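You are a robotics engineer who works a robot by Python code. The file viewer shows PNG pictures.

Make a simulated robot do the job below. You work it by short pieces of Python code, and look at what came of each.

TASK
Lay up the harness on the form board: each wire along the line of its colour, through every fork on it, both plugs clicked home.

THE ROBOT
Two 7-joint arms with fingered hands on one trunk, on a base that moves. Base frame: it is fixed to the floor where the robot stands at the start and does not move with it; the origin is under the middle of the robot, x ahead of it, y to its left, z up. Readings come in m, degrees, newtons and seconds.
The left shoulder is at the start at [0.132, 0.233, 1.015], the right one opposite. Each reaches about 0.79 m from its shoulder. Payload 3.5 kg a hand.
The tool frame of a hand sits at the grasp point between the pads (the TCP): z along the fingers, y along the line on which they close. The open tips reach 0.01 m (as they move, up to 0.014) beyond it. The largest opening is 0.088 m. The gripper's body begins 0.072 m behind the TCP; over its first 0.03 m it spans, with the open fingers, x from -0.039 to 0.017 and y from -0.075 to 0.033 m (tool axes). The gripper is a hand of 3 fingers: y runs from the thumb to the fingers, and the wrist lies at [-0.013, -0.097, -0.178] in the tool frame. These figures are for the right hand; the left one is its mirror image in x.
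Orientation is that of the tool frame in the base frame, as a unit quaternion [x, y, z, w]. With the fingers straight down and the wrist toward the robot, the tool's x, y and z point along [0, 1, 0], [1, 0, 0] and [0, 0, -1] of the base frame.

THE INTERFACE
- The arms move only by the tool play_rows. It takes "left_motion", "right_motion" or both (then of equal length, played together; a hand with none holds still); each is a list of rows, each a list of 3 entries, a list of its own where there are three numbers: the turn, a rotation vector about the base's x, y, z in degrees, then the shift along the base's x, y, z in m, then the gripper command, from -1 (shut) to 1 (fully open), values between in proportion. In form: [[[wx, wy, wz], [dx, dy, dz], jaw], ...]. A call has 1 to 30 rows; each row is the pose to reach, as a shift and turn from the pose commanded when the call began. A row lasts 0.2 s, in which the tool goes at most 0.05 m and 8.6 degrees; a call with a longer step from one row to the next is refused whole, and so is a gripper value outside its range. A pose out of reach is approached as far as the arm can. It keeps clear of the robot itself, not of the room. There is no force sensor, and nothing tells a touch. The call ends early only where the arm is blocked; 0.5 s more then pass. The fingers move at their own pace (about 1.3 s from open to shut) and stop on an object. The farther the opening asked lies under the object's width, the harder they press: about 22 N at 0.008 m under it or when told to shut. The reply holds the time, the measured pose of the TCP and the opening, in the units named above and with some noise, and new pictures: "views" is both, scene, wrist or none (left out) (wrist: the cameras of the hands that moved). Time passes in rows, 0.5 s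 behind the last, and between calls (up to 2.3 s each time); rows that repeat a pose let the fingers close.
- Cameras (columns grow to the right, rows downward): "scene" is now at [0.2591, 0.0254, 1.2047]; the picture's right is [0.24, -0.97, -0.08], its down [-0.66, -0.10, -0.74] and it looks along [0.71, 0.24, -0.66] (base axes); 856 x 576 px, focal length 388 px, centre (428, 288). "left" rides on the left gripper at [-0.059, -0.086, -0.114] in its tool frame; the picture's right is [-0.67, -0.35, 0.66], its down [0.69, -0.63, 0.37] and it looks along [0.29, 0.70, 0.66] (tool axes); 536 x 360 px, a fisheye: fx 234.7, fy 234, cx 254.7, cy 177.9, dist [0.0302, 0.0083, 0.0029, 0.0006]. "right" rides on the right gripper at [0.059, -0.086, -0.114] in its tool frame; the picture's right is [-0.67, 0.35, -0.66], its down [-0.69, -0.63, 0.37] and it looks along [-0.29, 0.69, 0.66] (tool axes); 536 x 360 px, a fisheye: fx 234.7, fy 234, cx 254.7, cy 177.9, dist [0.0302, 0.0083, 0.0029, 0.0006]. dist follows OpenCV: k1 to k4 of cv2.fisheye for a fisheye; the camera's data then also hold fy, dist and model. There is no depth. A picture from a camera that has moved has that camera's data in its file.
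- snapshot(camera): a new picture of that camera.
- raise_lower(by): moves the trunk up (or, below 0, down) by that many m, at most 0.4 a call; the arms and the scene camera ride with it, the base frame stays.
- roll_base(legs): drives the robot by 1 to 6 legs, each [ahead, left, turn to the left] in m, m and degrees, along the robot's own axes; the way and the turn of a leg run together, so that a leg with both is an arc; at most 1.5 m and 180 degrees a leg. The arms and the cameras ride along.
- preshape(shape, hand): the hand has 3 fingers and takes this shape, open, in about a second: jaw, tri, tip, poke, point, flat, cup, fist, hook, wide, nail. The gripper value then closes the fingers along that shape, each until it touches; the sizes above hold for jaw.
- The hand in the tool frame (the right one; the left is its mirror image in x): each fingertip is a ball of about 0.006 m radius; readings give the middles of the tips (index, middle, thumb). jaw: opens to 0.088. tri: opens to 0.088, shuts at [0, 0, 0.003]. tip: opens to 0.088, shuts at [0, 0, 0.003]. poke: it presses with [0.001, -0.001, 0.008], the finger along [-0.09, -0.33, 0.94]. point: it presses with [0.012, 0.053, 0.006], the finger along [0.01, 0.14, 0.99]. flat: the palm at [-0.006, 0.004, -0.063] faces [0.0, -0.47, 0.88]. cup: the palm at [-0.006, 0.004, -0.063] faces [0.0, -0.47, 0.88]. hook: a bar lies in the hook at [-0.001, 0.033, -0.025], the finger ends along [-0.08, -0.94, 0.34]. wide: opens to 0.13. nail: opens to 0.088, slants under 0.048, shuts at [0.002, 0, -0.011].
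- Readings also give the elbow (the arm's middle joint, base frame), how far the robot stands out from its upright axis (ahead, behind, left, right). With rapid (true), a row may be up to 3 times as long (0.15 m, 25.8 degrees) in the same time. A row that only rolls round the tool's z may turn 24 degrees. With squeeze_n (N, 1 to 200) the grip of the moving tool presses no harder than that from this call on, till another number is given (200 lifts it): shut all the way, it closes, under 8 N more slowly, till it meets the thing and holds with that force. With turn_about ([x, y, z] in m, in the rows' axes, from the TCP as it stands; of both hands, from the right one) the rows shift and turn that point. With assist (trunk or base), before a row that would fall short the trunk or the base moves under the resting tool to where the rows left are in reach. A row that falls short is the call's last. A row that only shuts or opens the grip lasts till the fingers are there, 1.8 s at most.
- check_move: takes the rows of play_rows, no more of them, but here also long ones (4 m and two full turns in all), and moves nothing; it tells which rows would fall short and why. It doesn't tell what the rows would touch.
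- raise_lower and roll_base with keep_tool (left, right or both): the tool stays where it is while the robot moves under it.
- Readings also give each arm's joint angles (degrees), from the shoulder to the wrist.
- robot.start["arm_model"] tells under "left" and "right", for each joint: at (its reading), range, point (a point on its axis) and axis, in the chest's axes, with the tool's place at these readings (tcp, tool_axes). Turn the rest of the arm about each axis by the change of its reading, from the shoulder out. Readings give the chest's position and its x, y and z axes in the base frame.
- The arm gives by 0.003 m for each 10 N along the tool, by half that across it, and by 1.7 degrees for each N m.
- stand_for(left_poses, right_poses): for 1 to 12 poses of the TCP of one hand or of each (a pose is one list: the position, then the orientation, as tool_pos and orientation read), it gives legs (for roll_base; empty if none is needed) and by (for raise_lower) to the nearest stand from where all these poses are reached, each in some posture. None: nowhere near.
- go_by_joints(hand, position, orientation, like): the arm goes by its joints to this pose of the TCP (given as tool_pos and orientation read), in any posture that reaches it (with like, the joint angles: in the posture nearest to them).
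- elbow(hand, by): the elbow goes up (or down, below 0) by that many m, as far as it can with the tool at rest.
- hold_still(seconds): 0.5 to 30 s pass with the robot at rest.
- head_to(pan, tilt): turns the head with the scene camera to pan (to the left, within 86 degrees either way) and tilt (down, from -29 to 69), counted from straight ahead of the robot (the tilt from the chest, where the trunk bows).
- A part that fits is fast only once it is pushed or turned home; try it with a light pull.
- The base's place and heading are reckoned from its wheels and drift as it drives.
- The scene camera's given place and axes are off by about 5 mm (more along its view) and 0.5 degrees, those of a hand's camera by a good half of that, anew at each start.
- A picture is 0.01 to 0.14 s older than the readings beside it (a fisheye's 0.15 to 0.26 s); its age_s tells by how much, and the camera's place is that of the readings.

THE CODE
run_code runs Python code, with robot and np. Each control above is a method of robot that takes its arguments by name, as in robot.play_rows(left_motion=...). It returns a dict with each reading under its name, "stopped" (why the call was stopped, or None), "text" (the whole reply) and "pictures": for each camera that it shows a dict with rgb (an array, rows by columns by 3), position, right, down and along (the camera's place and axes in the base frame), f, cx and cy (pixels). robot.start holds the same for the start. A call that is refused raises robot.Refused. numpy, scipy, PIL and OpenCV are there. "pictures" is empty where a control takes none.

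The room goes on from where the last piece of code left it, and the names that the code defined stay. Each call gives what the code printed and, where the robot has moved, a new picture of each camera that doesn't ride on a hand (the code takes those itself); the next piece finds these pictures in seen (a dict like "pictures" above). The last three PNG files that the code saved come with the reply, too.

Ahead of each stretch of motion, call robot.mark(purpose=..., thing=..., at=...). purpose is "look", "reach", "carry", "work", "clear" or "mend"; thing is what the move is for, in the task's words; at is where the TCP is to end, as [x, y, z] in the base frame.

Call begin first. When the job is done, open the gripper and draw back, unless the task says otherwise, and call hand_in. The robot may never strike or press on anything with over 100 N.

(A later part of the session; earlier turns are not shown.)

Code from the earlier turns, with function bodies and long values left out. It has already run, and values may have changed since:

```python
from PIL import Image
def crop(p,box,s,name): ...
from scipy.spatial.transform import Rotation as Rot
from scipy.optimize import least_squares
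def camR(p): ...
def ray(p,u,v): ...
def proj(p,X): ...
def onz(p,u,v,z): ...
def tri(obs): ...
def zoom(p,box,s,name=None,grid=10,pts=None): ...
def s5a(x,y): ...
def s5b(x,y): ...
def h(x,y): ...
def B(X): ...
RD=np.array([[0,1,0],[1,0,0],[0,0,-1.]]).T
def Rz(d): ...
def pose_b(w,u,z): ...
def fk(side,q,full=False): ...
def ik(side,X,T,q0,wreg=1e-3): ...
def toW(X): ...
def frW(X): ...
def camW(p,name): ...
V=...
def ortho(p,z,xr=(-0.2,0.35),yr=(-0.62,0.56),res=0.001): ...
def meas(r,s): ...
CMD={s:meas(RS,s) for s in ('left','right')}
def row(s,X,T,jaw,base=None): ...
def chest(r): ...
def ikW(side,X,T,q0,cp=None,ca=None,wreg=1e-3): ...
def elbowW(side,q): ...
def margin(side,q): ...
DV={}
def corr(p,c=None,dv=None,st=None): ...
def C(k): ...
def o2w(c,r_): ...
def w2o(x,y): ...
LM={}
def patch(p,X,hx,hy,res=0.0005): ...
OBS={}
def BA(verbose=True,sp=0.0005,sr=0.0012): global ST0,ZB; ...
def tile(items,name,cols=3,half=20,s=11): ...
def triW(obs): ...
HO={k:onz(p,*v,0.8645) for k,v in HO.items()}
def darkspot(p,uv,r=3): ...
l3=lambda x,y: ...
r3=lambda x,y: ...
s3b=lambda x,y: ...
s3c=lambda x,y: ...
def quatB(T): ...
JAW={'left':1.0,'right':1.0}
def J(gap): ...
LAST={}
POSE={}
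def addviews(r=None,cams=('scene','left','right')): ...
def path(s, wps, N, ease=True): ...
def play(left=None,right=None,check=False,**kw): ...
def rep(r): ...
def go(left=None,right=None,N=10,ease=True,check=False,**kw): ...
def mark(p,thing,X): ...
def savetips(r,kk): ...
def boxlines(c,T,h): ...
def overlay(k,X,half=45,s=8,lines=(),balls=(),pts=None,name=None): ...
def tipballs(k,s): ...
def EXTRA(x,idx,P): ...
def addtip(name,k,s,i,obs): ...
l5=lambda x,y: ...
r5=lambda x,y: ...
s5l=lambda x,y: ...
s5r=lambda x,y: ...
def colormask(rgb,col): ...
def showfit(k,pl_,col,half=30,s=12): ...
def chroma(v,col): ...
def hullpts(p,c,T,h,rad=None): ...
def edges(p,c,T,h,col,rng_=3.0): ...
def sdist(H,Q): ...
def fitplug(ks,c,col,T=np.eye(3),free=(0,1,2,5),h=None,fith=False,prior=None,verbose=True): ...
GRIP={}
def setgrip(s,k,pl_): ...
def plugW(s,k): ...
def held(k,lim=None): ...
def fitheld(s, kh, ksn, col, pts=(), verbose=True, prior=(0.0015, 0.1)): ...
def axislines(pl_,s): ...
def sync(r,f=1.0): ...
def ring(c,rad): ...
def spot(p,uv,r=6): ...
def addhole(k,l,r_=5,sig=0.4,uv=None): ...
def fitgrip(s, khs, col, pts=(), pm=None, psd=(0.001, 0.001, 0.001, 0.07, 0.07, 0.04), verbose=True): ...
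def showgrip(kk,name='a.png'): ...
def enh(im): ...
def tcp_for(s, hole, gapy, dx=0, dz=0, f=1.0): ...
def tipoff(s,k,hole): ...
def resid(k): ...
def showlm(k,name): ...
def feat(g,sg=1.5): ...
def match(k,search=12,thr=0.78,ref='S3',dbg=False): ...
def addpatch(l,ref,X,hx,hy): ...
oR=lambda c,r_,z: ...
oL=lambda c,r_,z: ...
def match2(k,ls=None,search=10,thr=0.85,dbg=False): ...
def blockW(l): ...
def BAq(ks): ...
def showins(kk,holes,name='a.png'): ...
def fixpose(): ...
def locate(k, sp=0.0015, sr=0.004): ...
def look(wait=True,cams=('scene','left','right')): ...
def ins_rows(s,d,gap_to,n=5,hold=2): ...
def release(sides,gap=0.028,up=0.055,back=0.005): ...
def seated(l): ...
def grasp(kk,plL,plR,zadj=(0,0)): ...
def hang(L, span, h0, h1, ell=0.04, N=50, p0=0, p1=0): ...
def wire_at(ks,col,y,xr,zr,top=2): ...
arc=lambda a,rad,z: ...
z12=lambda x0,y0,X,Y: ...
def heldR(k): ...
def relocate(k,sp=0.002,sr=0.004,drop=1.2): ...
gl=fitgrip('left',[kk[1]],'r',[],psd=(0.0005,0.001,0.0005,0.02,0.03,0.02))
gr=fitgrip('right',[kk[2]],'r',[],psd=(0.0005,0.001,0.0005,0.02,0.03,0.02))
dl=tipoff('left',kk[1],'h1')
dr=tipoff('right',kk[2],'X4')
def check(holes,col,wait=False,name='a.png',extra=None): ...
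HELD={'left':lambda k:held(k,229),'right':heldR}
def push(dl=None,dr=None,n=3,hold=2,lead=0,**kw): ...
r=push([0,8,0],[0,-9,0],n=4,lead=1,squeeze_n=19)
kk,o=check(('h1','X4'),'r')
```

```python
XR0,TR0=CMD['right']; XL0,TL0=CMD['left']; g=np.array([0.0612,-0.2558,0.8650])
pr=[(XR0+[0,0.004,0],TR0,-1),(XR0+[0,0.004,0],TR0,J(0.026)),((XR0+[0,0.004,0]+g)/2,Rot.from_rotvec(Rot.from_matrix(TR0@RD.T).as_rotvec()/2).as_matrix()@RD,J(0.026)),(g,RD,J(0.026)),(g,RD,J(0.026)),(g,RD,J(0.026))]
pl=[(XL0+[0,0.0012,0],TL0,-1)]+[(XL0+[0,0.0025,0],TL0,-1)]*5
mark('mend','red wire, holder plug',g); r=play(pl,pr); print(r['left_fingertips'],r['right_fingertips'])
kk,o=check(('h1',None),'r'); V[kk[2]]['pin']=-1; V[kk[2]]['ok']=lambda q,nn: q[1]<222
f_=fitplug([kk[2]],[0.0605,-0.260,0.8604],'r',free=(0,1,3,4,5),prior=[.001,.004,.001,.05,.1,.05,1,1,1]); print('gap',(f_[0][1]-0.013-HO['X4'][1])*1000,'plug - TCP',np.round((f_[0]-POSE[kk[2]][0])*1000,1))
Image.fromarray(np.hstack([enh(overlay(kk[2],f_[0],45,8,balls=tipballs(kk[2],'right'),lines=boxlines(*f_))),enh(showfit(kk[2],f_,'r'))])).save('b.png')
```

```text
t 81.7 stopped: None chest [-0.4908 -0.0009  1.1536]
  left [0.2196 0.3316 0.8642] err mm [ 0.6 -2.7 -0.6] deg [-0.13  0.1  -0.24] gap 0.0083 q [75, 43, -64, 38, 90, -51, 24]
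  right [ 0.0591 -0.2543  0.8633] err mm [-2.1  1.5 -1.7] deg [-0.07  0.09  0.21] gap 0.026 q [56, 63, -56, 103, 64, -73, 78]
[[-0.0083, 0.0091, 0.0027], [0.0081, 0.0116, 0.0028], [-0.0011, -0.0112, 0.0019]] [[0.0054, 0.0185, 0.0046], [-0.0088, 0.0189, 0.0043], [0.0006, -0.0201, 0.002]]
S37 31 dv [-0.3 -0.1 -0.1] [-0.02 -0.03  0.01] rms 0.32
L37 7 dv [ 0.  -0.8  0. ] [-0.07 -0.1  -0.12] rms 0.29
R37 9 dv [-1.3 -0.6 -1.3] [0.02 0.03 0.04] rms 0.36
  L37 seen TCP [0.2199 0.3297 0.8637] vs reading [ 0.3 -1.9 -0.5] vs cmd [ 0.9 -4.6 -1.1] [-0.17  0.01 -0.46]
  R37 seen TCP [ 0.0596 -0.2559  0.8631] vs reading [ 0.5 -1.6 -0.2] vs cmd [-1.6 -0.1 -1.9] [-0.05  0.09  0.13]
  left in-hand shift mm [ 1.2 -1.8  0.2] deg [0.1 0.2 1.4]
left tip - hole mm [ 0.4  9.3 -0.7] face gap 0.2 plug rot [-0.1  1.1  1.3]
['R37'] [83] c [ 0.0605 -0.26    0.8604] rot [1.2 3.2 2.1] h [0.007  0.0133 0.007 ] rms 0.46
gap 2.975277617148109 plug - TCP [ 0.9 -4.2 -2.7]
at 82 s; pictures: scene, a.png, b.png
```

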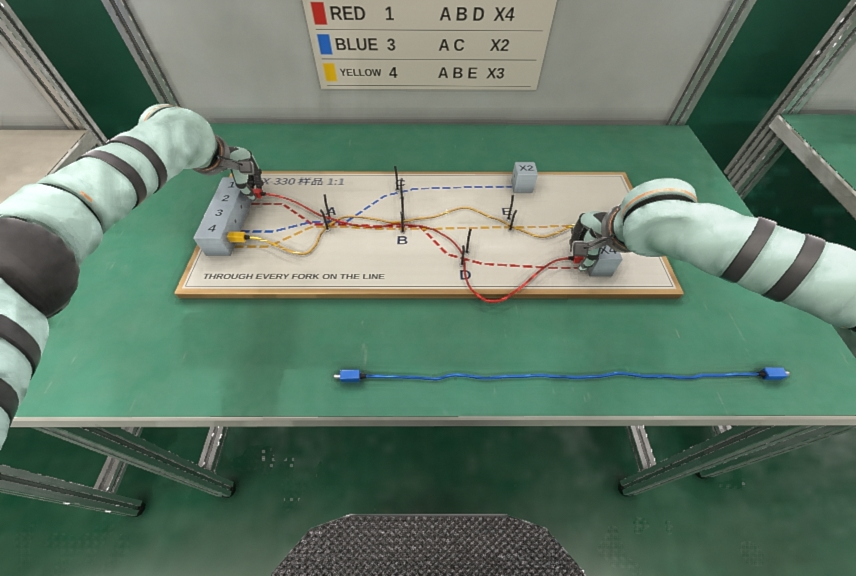

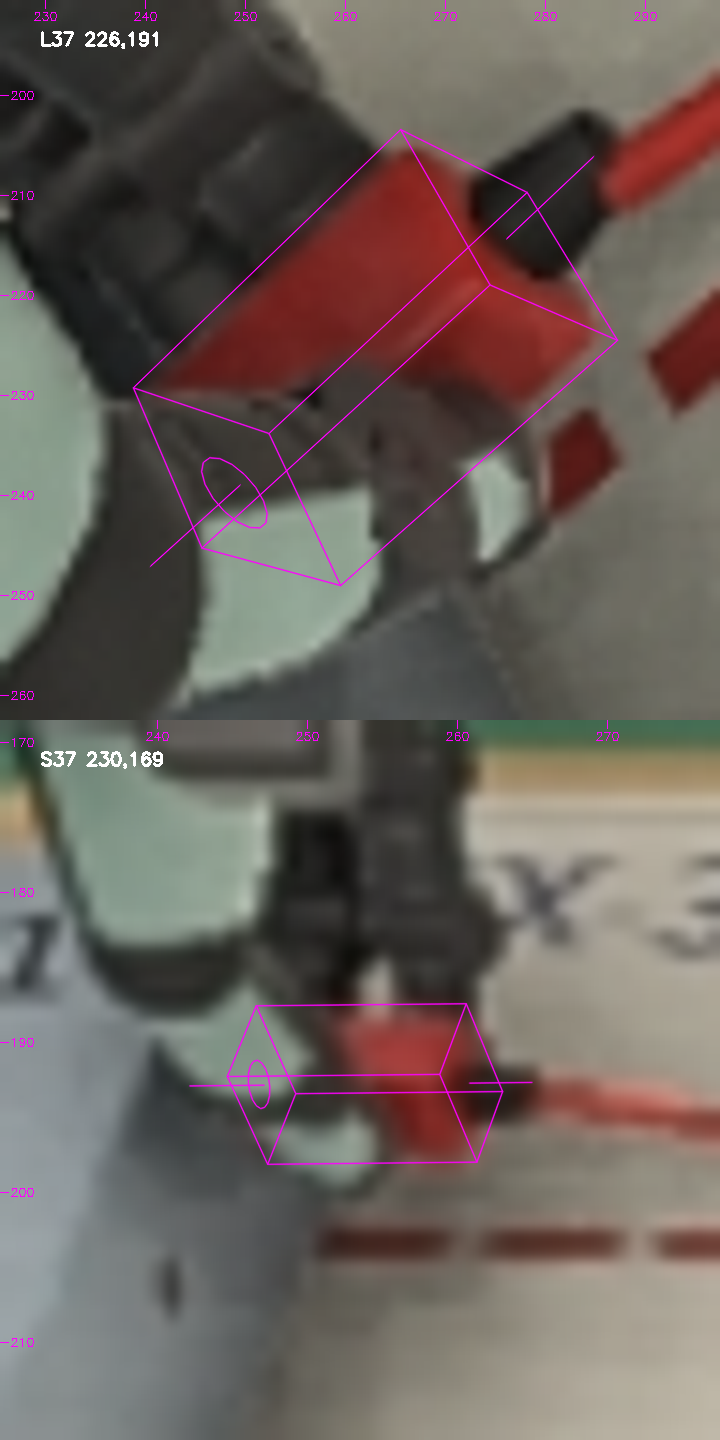

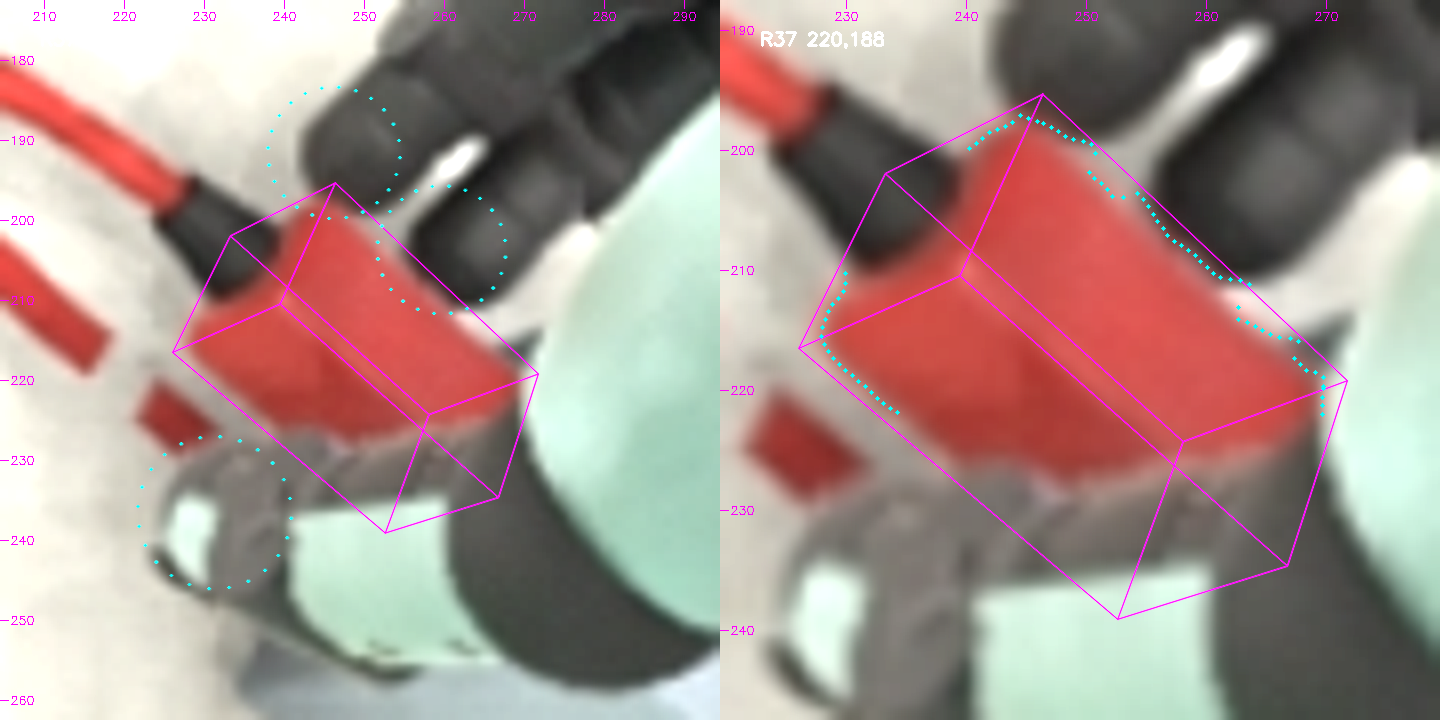

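```python
from PIL import Image
Image.fromarray(V['S37']['rgb']).resize((1712,1152),Image.LANCZOS).save('s.png')
Image.fromarray(np.hstack([V['L37']['rgb'],V['R37']['rgb']])).resize((2144,720),Image.LANCZOS).save('h.png')
```

```text
at 82 s; pictures: s.png
```

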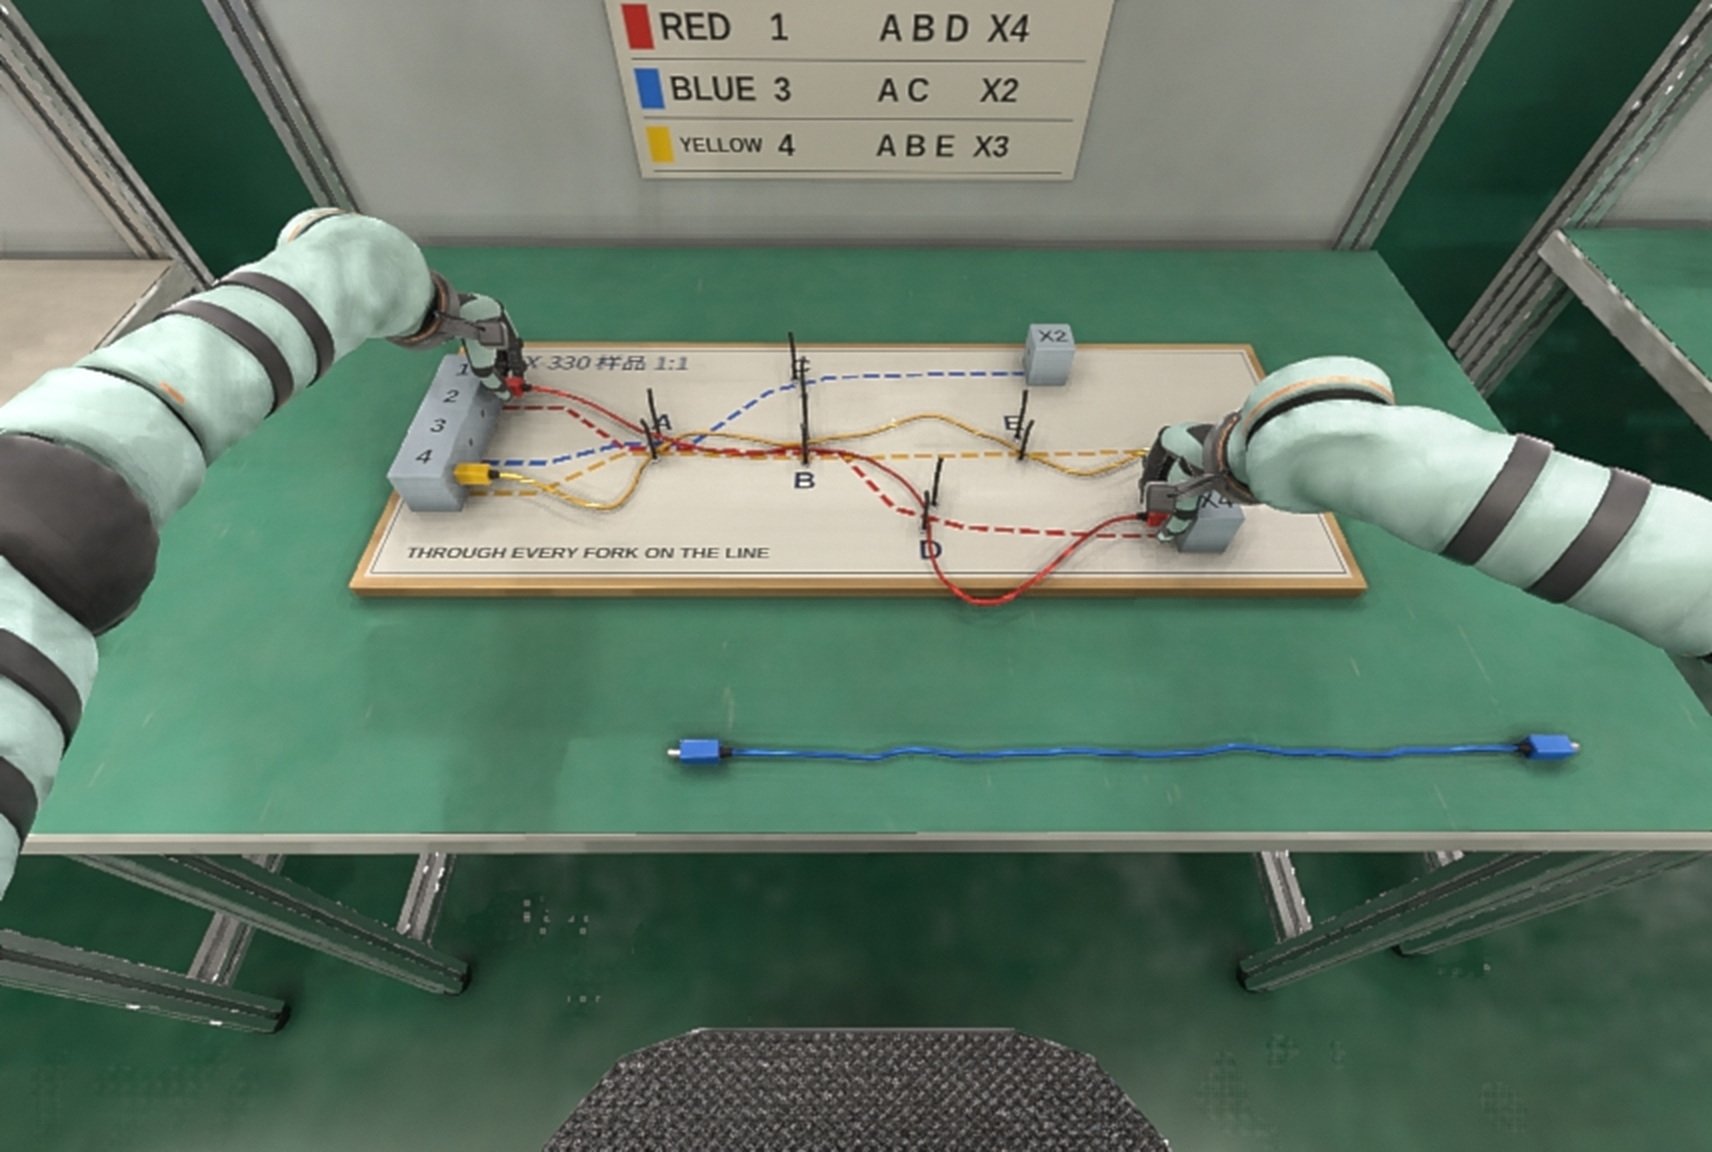

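View /h.png

```text
The path /h.png does not exist. Please provide a valid path.
```

```python
import os; print(os.getcwd())
Image.fromarray(np.vstack([enh(V['L37']['rgb']),enh(V['R37']['rgb'])])).resize((1072,1440),Image.LANCZOS).save('h2.png')
print(POSE['R37'],POSE['L37'])
print(LAST['r']['text'])
```

```text
/workdir/runs/start0
(array([ 0.0596, -0.2559,  0.8631]), array([[-0.0023,  1.    , -0.0015],
       [ 1.    ,  0.0023, -0.001 ],
       [-0.0009, -0.0015, -1.    ]])) (array([0.2199, 0.3297, 0.8637]), array([[ 0.0075,  1.    , -0.0003],
       [ 0.9999, -0.0075, -0.0119],
       [-0.0119, -0.0002, -0.9999]]))
time_s: 81.7
left_tool_pos: [0.8542, 0.613, 0.8642]
left_orientation: [0.591, 0.807, -0.004, 0.004]
left_finger_gap: 0.0083
left_shape: jaw
left_fingertips: [[-0.0083, 0.0091, 0.0027], [0.0081, 0.0116, 0.0028], [-0.0011, -0.0112, 0.0019]]
left_joint angles: [74.7, 43.4, -63.6, 37.6, 89.7, -50.9, 24.4]
left_elbow: [0.4782, 0.52, 1.0975]
right_tool_pos: [0.8802, 0.0061, 0.8633]
right_orientation: [0.588, 0.809, -0.001, 0.0]
right_finger_gap: 0.026
right_shape: jaw
right_fingertips: [[0.0054, 0.0185, 0.0046], [-0.0088, 0.0189, 0.0043], [0.0006, -0.0201, 0.002]]
right_joint angles: [56.3, 63.3, -56.3, 102.7, 63.9, -72.7, 78.5]
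right_elbow: [0.6481, -0.2867, 1.0802]
left joints allow a turn about the tool's z of: [10.0, -50.0]
right joints allow a turn about the tool's z of: [70.0, -140.0]
trunk travel left (down, up): [-0.23, 0.225]
robot x, y, heading: [0.2653, 0.074, 17.9]
stands out: [0.769, 0.246, 0.422, 0.533]
chest position: [0.2792, 0.0796, 1.1536]
chest axes: [[0.9434, 0.3013, -0.139], [-0.304, 0.9527, 0.0016], [0.1329, 0.0408, 0.9903]]
head pan, tilt: [0.0, 46.1]
at 82 s; pictures: h2.png
```

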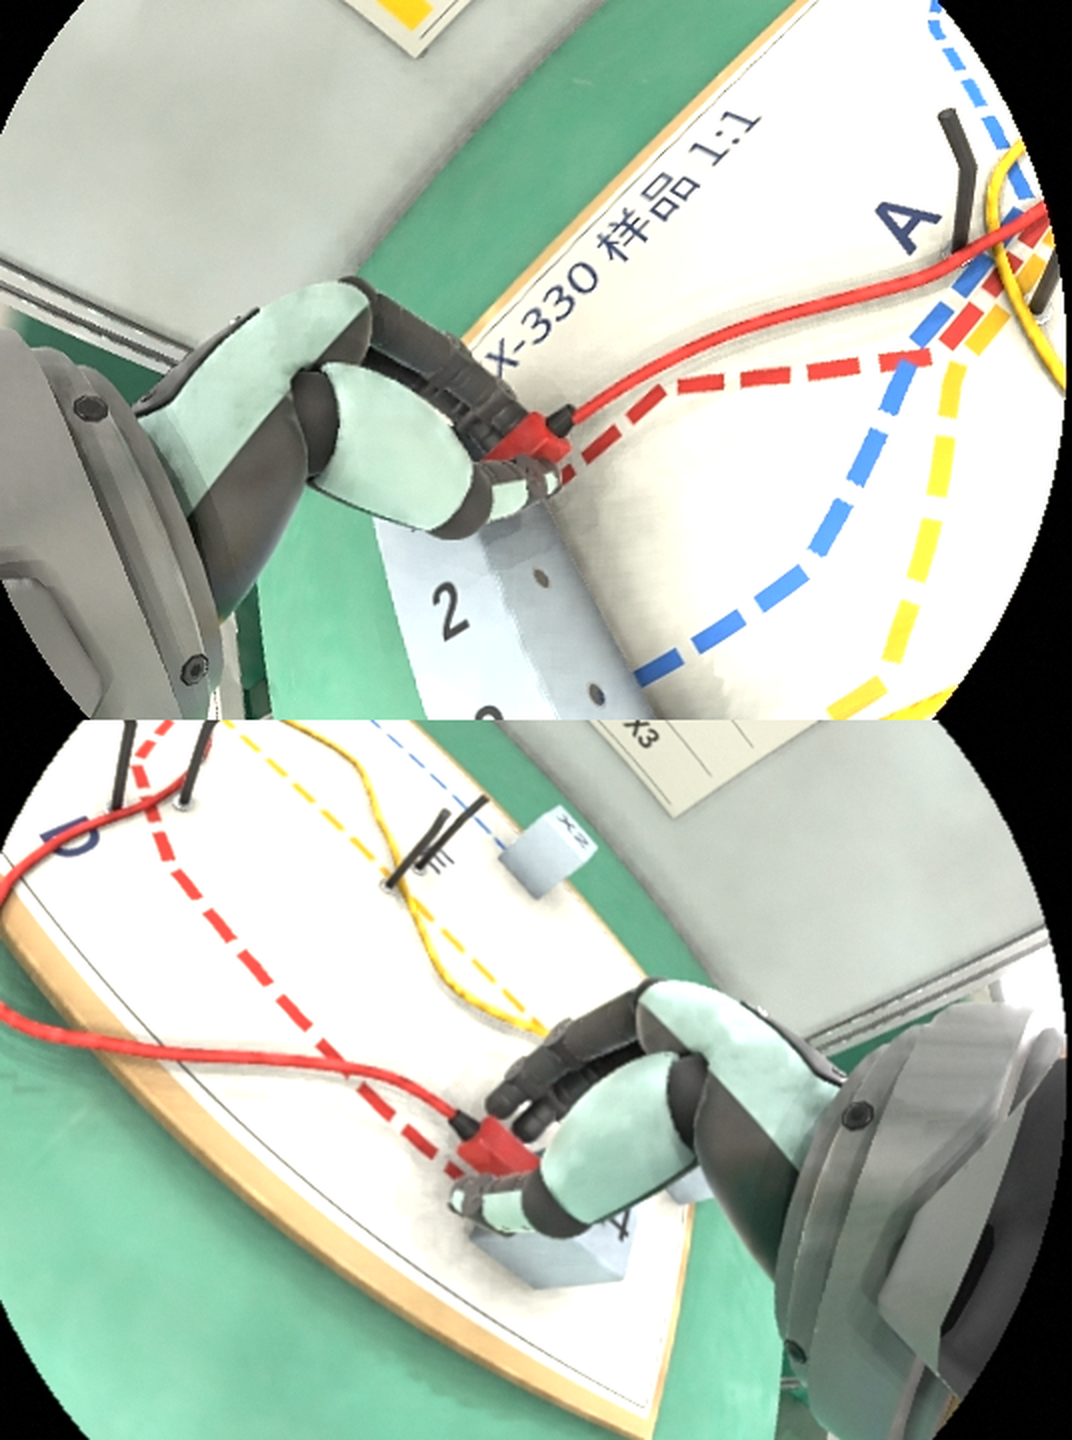

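```python
X0,T0=CMD['right']; g=X0+[0.001,-0.0007,0]
mark('mend','red plug at X4',g+[0,-0.007,0])
r=play(None,[(g,T0,J(0.026)),(g,T0,-1),(g,T0,-1),(g,T0,-1)],squeeze_n=17)
print(r['right_fingertips'],r['right_finger_gap'])
kk=look(False)
held(kk[2],214)
f=fitplug([kk[2]],HO['X4']+[0,0.016,0],'r',free=(0,1,2,5),prior=[.001,.004,.001,.1,.1,.04,.002,.002,.002])
setgrip('right',kk[2],f); tipoff('right',kk[2],'X4')
Image.fromarray(enh(showfit(kk[2],f,'r'))).save('a.png')
```

```text
t 83.9 stopped: None chest [-0.4909 -0.001   1.1536]
  left [0.2189 0.3304 0.8647] err mm [-0.1 -3.8 -0.1] deg [-0.07  0.01 -0.39] gap 0.0075 q [75, 43, -64, 38, 90, -51, 24]
  right [ 0.0609 -0.255   0.8624] err mm [-1.3  1.5 -2.6] deg [0.09 0.07 0.21] gap 0.0104 q [56, 63, -56, 102, 64, -72, 78]
[[0.0046, 0.0085, 0.0033], [-0.0098, 0.0091, 0.0032], [-0.0003, -0.012, 0.002]] 0.0104
S38 29 dv [-0.3 -0.1  0.1] [-0.03 -0.01  0.01] rms 0.32
L38 8 dv [-0.8  2.2 -1.1] [ 0.05 -0.13  0.09] rms 0.48
R38 8 dv [0.2 0.8 0. ] [-0.02 -0.02  0.02] rms 0.42
  L38 seen TCP [0.2195 0.3306 0.8641] vs reading [ 0.6  0.2 -0.6] vs cmd [ 0.5 -3.6 -0.8] [-0.11  0.03 -0.36]
  R38 seen TCP [ 0.0609 -0.2566  0.8631] vs reading [ 0.  -1.6  0.7] vs cmd [-1.3 -0.1 -1.9] [0.01 0.12 0.17]
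['R38'] [53] c [ 0.0621 -0.2606  0.8582] rot [0.  0.  3.2] h [0.007  0.0133 0.007 ] rms 0.52
right [-0.0041  0.0012  0.0049]
right tip - hole mm [ 2.9 -7.1 -2.2] face gap 2.4 plug rot [-0.  -0.   3.2]
at 84 s; pictures: scene, a.png
```

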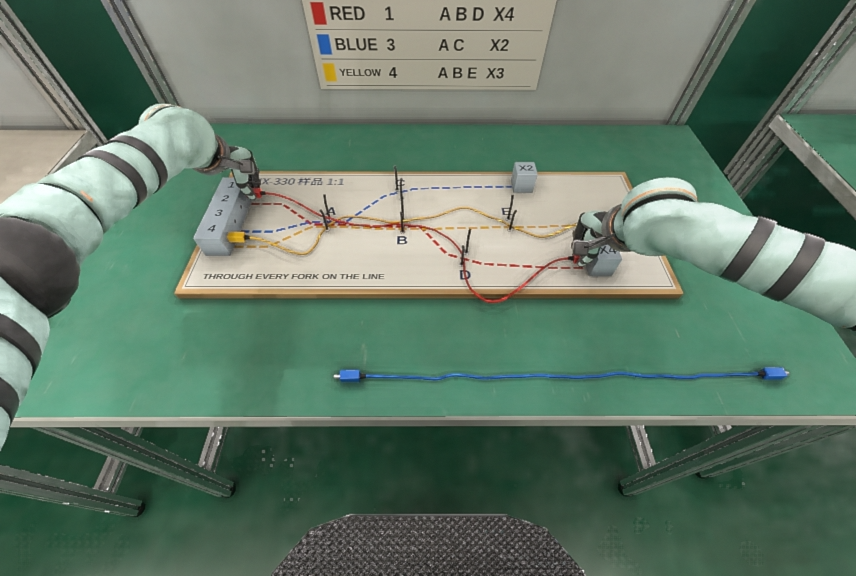

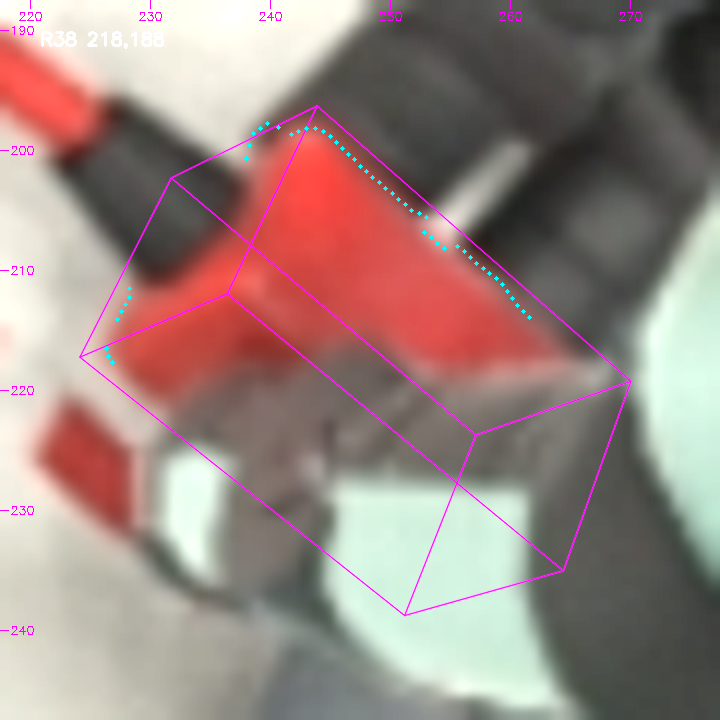

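```python
f=fitplug([kk[2]],HO['X4']+[0,0.016,0],'r',free=(0,1,5),prior=[.0007,.004,.001,.1,.1,.02,.002,.002,.002])
setgrip('right',kk[2],f); tipoff('right',kk[2],'X4')
HELD['right']=lambda k:held(k,214)
mark('work','red plug into X4',CMD['right'][0]+[0,-0.0075,0])
push(None,(0,-7.5,0.5),n=3,hold=2)
k0=kk
kk,o=check((None,'X4'),'r')
Image.fromarray(np.hstack([enh(zoom(C(k),(215,180,285,250),10)) for k in (k0[2],kk[2])])).save('b.png')
```

```text
['R38'] [51] c [ 0.0602 -0.2598  0.8604] rot [0.  0.  2.9] h [0.007  0.0133 0.007 ] rms 0.48
right [-0.0032 -0.0007  0.0027]
right tip - hole mm [ 0.8 -6.3  0. ] face gap 3.2 plug rot [-0.  -0.   2.9]
t 85.1 stopped: None chest [-0.4898  0.0003  1.1523]
  left [0.22   0.3312 0.8653] err mm [ 1.  -3.   0.5] deg [-0.07  0.01 -0.39] gap 0.0075 q [75, 43, -64, 38, 90, -51, 24]
  right [ 0.061  -0.2599  0.8641] err mm [-1.2  4.1 -1.4] deg [0.25 0.04 0.46] gap 0.0105 q [56, 64, -56, 102, 64, -71, 77]
   [[-0.0076, 0.0098, 0.0036], [0.0092, 0.0105, 0.0023], [-0.0011, -0.0112, 0.0019]] [[0.0046, 0.0085, 0.0033], [-0.0098, 0.0091, 0.0032], [0.002, -0.0114, 0.0018]]
S39 33 dv [-0.3 -0.1  0. ] [-0.03 -0.02  0.01] rms 0.25
L39 7 dv [ 0.9  1.3 -0.8] [ 0.06 -0.08  0.04] rms 0.24
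R39 9 dv [-1.3  0.5 -1. ] [ 0.09 -0.08 -0.  ] rms 0.43
  L39 seen TCP [0.2196 0.3309 0.864 ] vs reading [-0.4 -0.3 -1.3] vs cmd [ 0.6 -3.3 -0.8] [-0.26 -0.04 -0.47]
  R39 seen TCP [ 0.0615 -0.2593  0.8635] vs reading [ 0.5  0.5 -0.6] vs cmd [-0.7  4.7 -2. ] [0.24 0.09 0.31]
  right in-hand shift mm [ 0.4  1.1 -0.6] deg [-0.5  1.  -3.8]
right tip - hole mm [ 0.4 -7.9 -0.1] face gap 1.6 plug rot [-0.2  1.  -0.8]
at 85 s; pictures: scene, a.png, b.png
```

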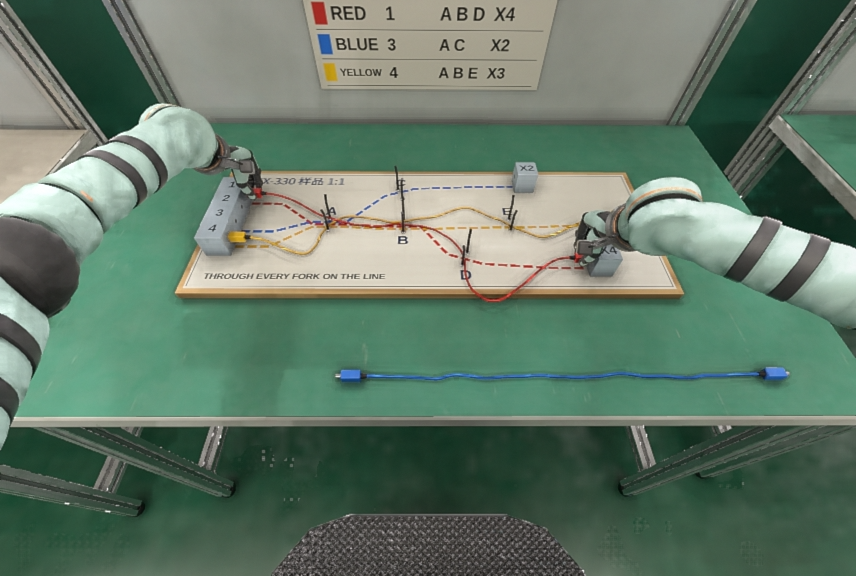

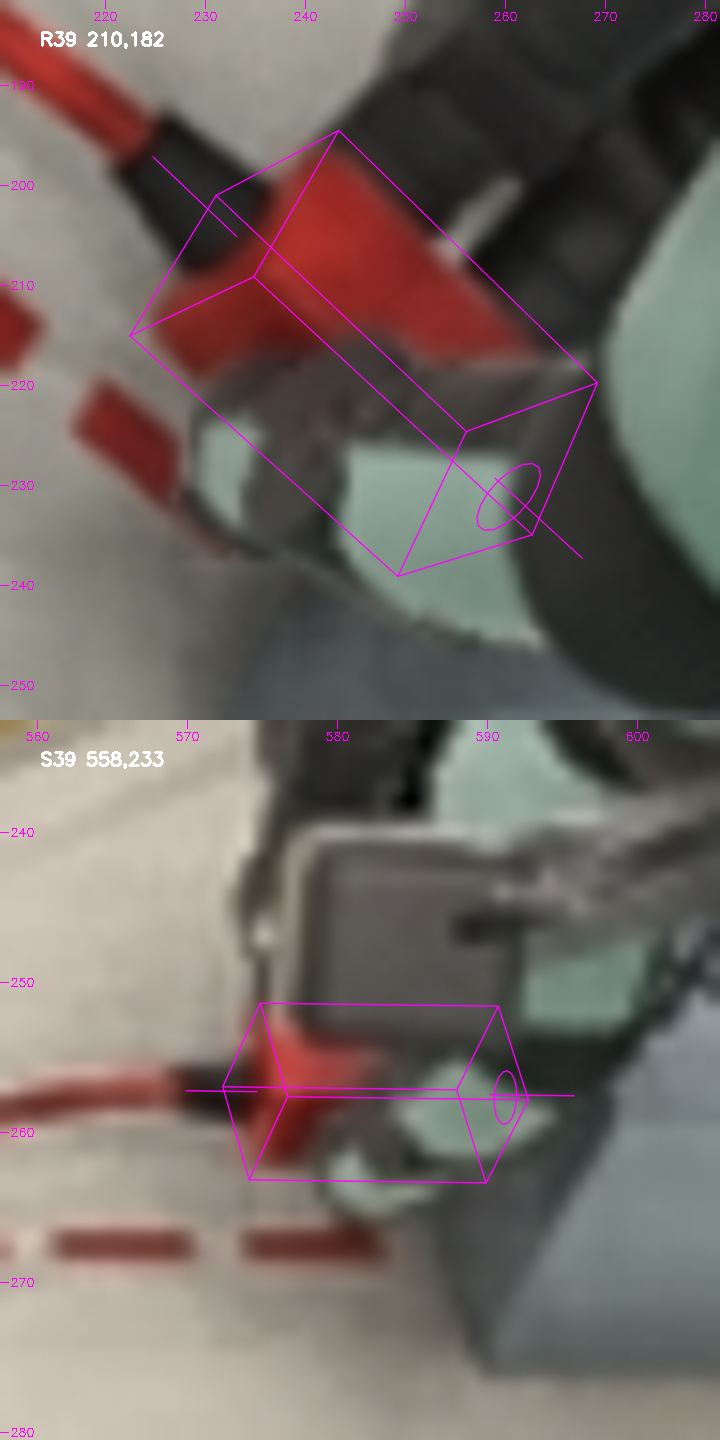

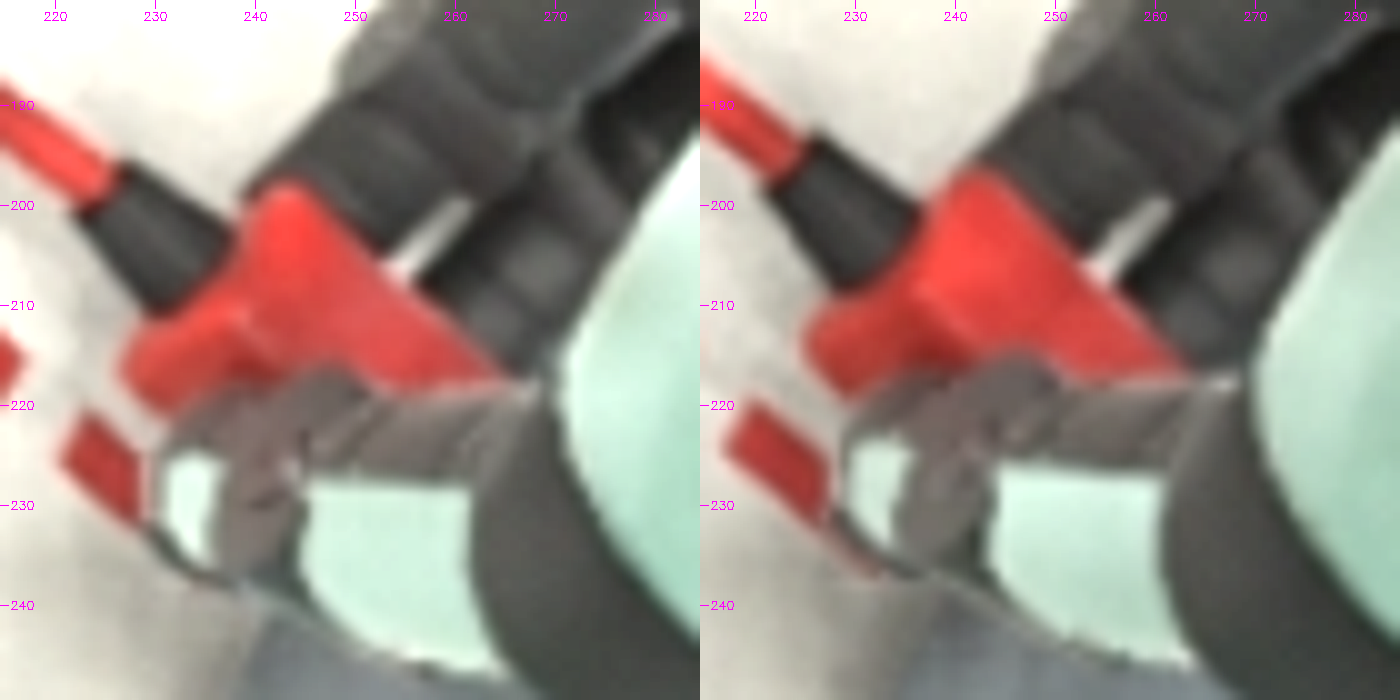

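```python
push(None,(0,-3,0),n=1,hold=2)
k0=kk
kk,o=check((None,'X4'),'r')
Image.fromarray(np.hstack([enh(zoom(C(k),(215,180,285,250),10)) for k in (k0[2],kk[2])])).save('b.png')
```

```text
t 85.8 stopped: None chest [-0.4894  0.0011  1.1534]
  left [0.22   0.3314 0.8653] err mm [ 1.1 -2.8  0.5] deg [-0.39  0.06 -0.39] gap 0.0075 q [75, 43, -64, 38, 90, -51, 24]
  right [ 0.0608 -0.2604  0.8637] err mm [-1.4  6.6 -1.8] deg [0.19 0.14 0.46] gap 0.0105 q [56, 64, -56, 102, 64, -71, 77]
   [[-0.0076, 0.0098, 0.0036], [0.0079, 0.011, 0.0032], [-0.001, -0.0113, 0.0029]] [[0.0046, 0.0085, 0.0033], [-0.0088, 0.0094, 0.0027], [0.002, -0.0114, 0.0018]]
S40 34 dv [-0.2 -0.1  0. ] [-0.02 -0.01  0.01] rms 0.22
L40 7 dv [ 0.9  1.4 -0.9] [ 0.06 -0.05  0.08] rms 0.28
R40 9 dv [-0.1 -0.4 -0. ] [-0.09 -0.04 -0.  ] rms 0.4
  L40 seen TCP [0.2196 0.3313 0.8638] vs reading [-0.4 -0.2 -1.5] vs cmd [ 0.6 -3.  -1. ] [-0.28 -0.01 -0.46]
  R40 seen TCP [ 0.061  -0.2604  0.8636] vs reading [ 0.2 -0.  -0.1] vs cmd [-1.2  6.6 -1.9] [0.28 0.07 0.38]
  right in-hand shift mm [ 0.5  2.  -0.7] deg [-0.3  0.2 -2.3]
right tip - hole mm [ 0.6 -8.1 -0.2] face gap 1.4 plug rot [-0.   0.2  0.8]
at 86 s; pictures: scene, a.png, b.png
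```

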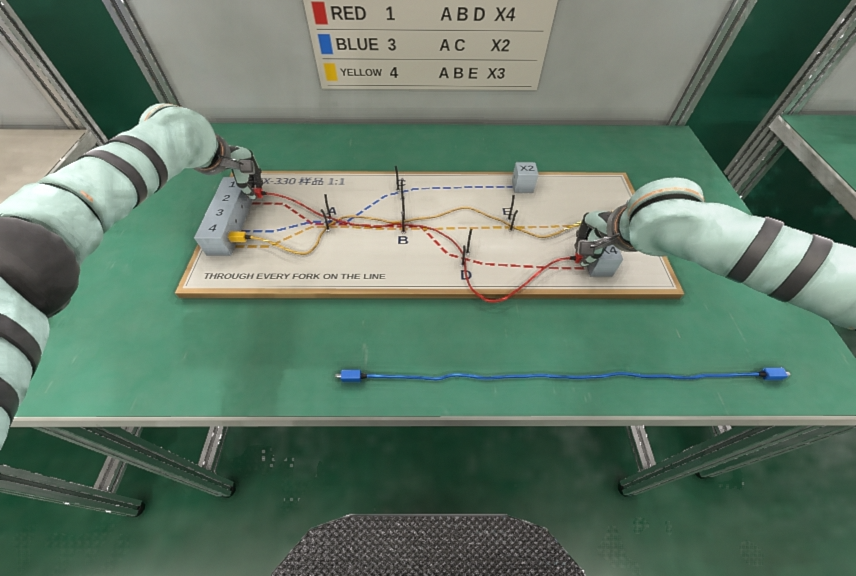

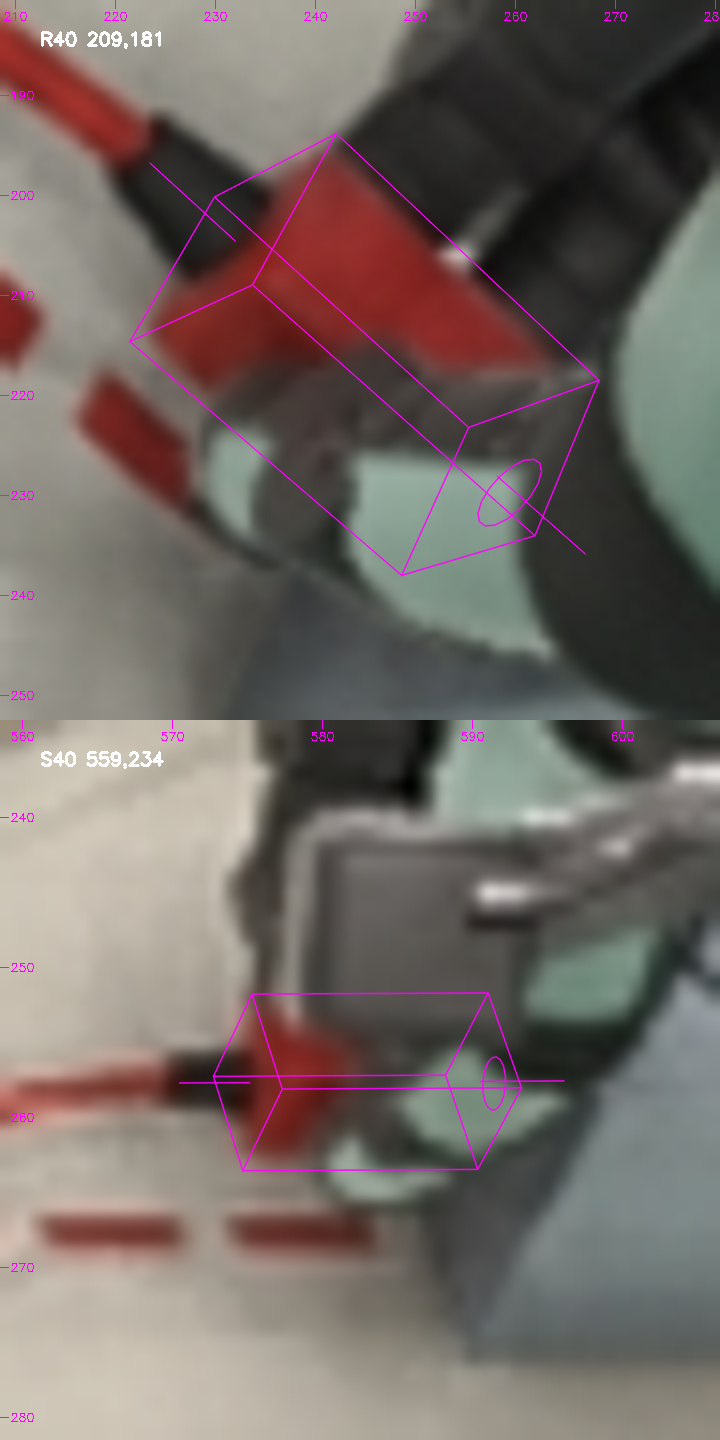

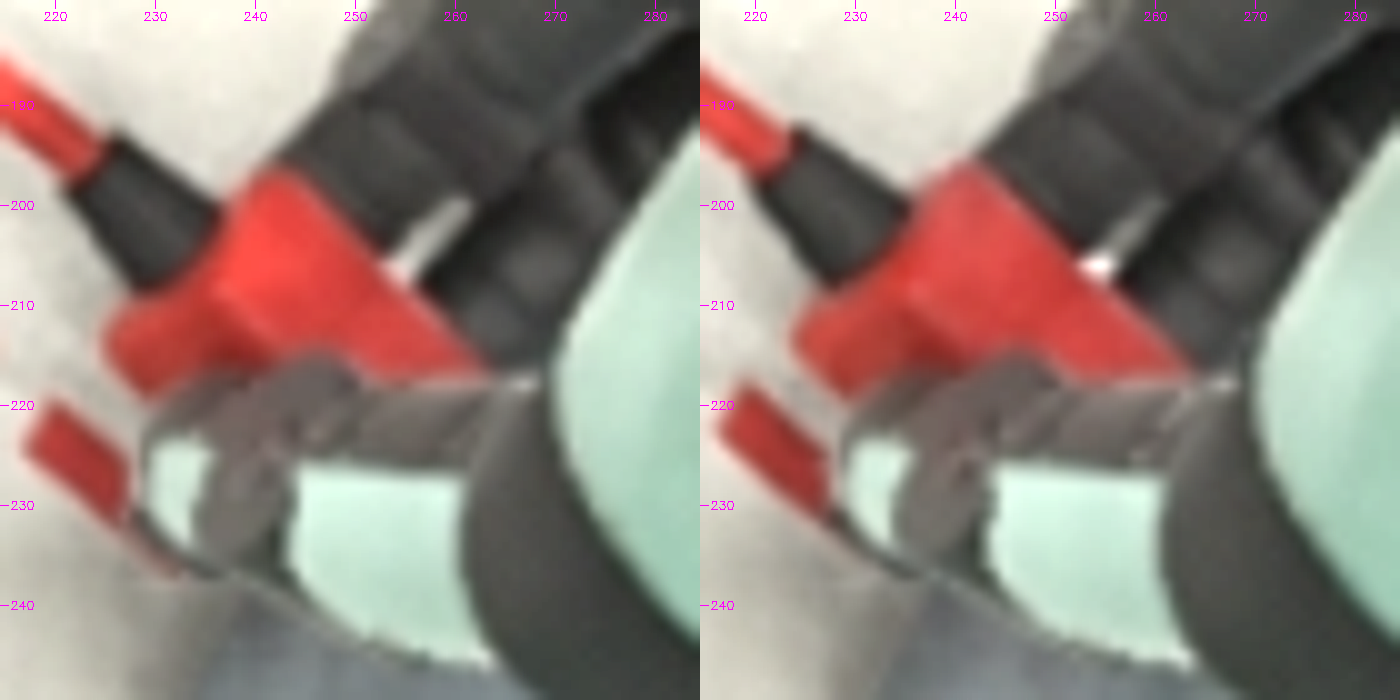

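```python
mark('work','red plugs, light pull',CMD['right'][0]+[0,0.010,0])
push((0,-8.5,0),(0,10,0),n=2,hold=2)
k0=kk
kk,o=check(('h1','X4'),'r')
Image.fromarray(np.vstack([np.hstack([enh(zoom(C(k),(215,180,285,250),10)) for k in (k0[2],kk[2])]),np.hstack([enh(zoom(C(k),(230,185,300,255),10)) for k in (k0[1],kk[1])])])).save('b.png')
```

```text
t 86.7 stopped: None chest [-0.4911  0.      1.1538]
  left [0.219  0.3294 0.8654] err mm [0.  3.7 0.6] deg [0.19 0.05 0.02] gap 0.0076 q [75, 43, -64, 38, 88, -51, 26]
  right [ 0.0607 -0.2579  0.8635] err mm [-1.5 -0.9 -2. ] deg [-0.32  0.05 -0.11] gap 0.01 q [56, 63, -56, 102, 64, -72, 78]
   [[-0.0068, 0.0095, 0.0029], [0.0089, 0.0114, 0.0028], [0.0009, -0.0109, 0.0013]] [[0.0028, 0.0079, 0.0027], [-0.0106, 0.0088, 0.002], [-0.001, -0.0125, 0.002]]
S41 32 dv [-0.2  0.  -0.1] [-0.03 -0.02  0.01] rms 0.27
L41 7 dv [-0.3 -0.1 -0.2] [ 0.02 -0.06 -0.07] rms 0.3
R41 9 dv [-0.4 -0.4 -0.9] [ 0.03 -0.1   0.06] rms 0.51
  L41 seen TCP [0.2187 0.329  0.8638] vs reading [-0.3 -0.4 -1.6] vs cmd [-0.3  3.3 -1. ] [ 0.15  0.07 -0.13]
  R41 seen TCP [ 0.061  -0.2576  0.8636] vs reading [0.3 0.2 0.1] vs cmd [-1.2 -0.6 -1.9] [-0.24  0.09 -0.02]
  left in-hand shift mm [ 0.4 -1.6  0.5] deg [ 3.4  0.3 -1.4]
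left tip - hole mm [-0.6  8.8  1.2] face gap 0.7 plug rot [ 3.6  1.2 -1.1]
  right in-hand shift mm [ 0.2  0.2 -0.5] deg [-3.1  1.6 -2.7]
right tip - hole mm [-0.  -7.1  1.3] face gap 2.4 plug rot [-3.3  1.7  0.1]
at 87 s; pictures: scene, a.png, b.png
```

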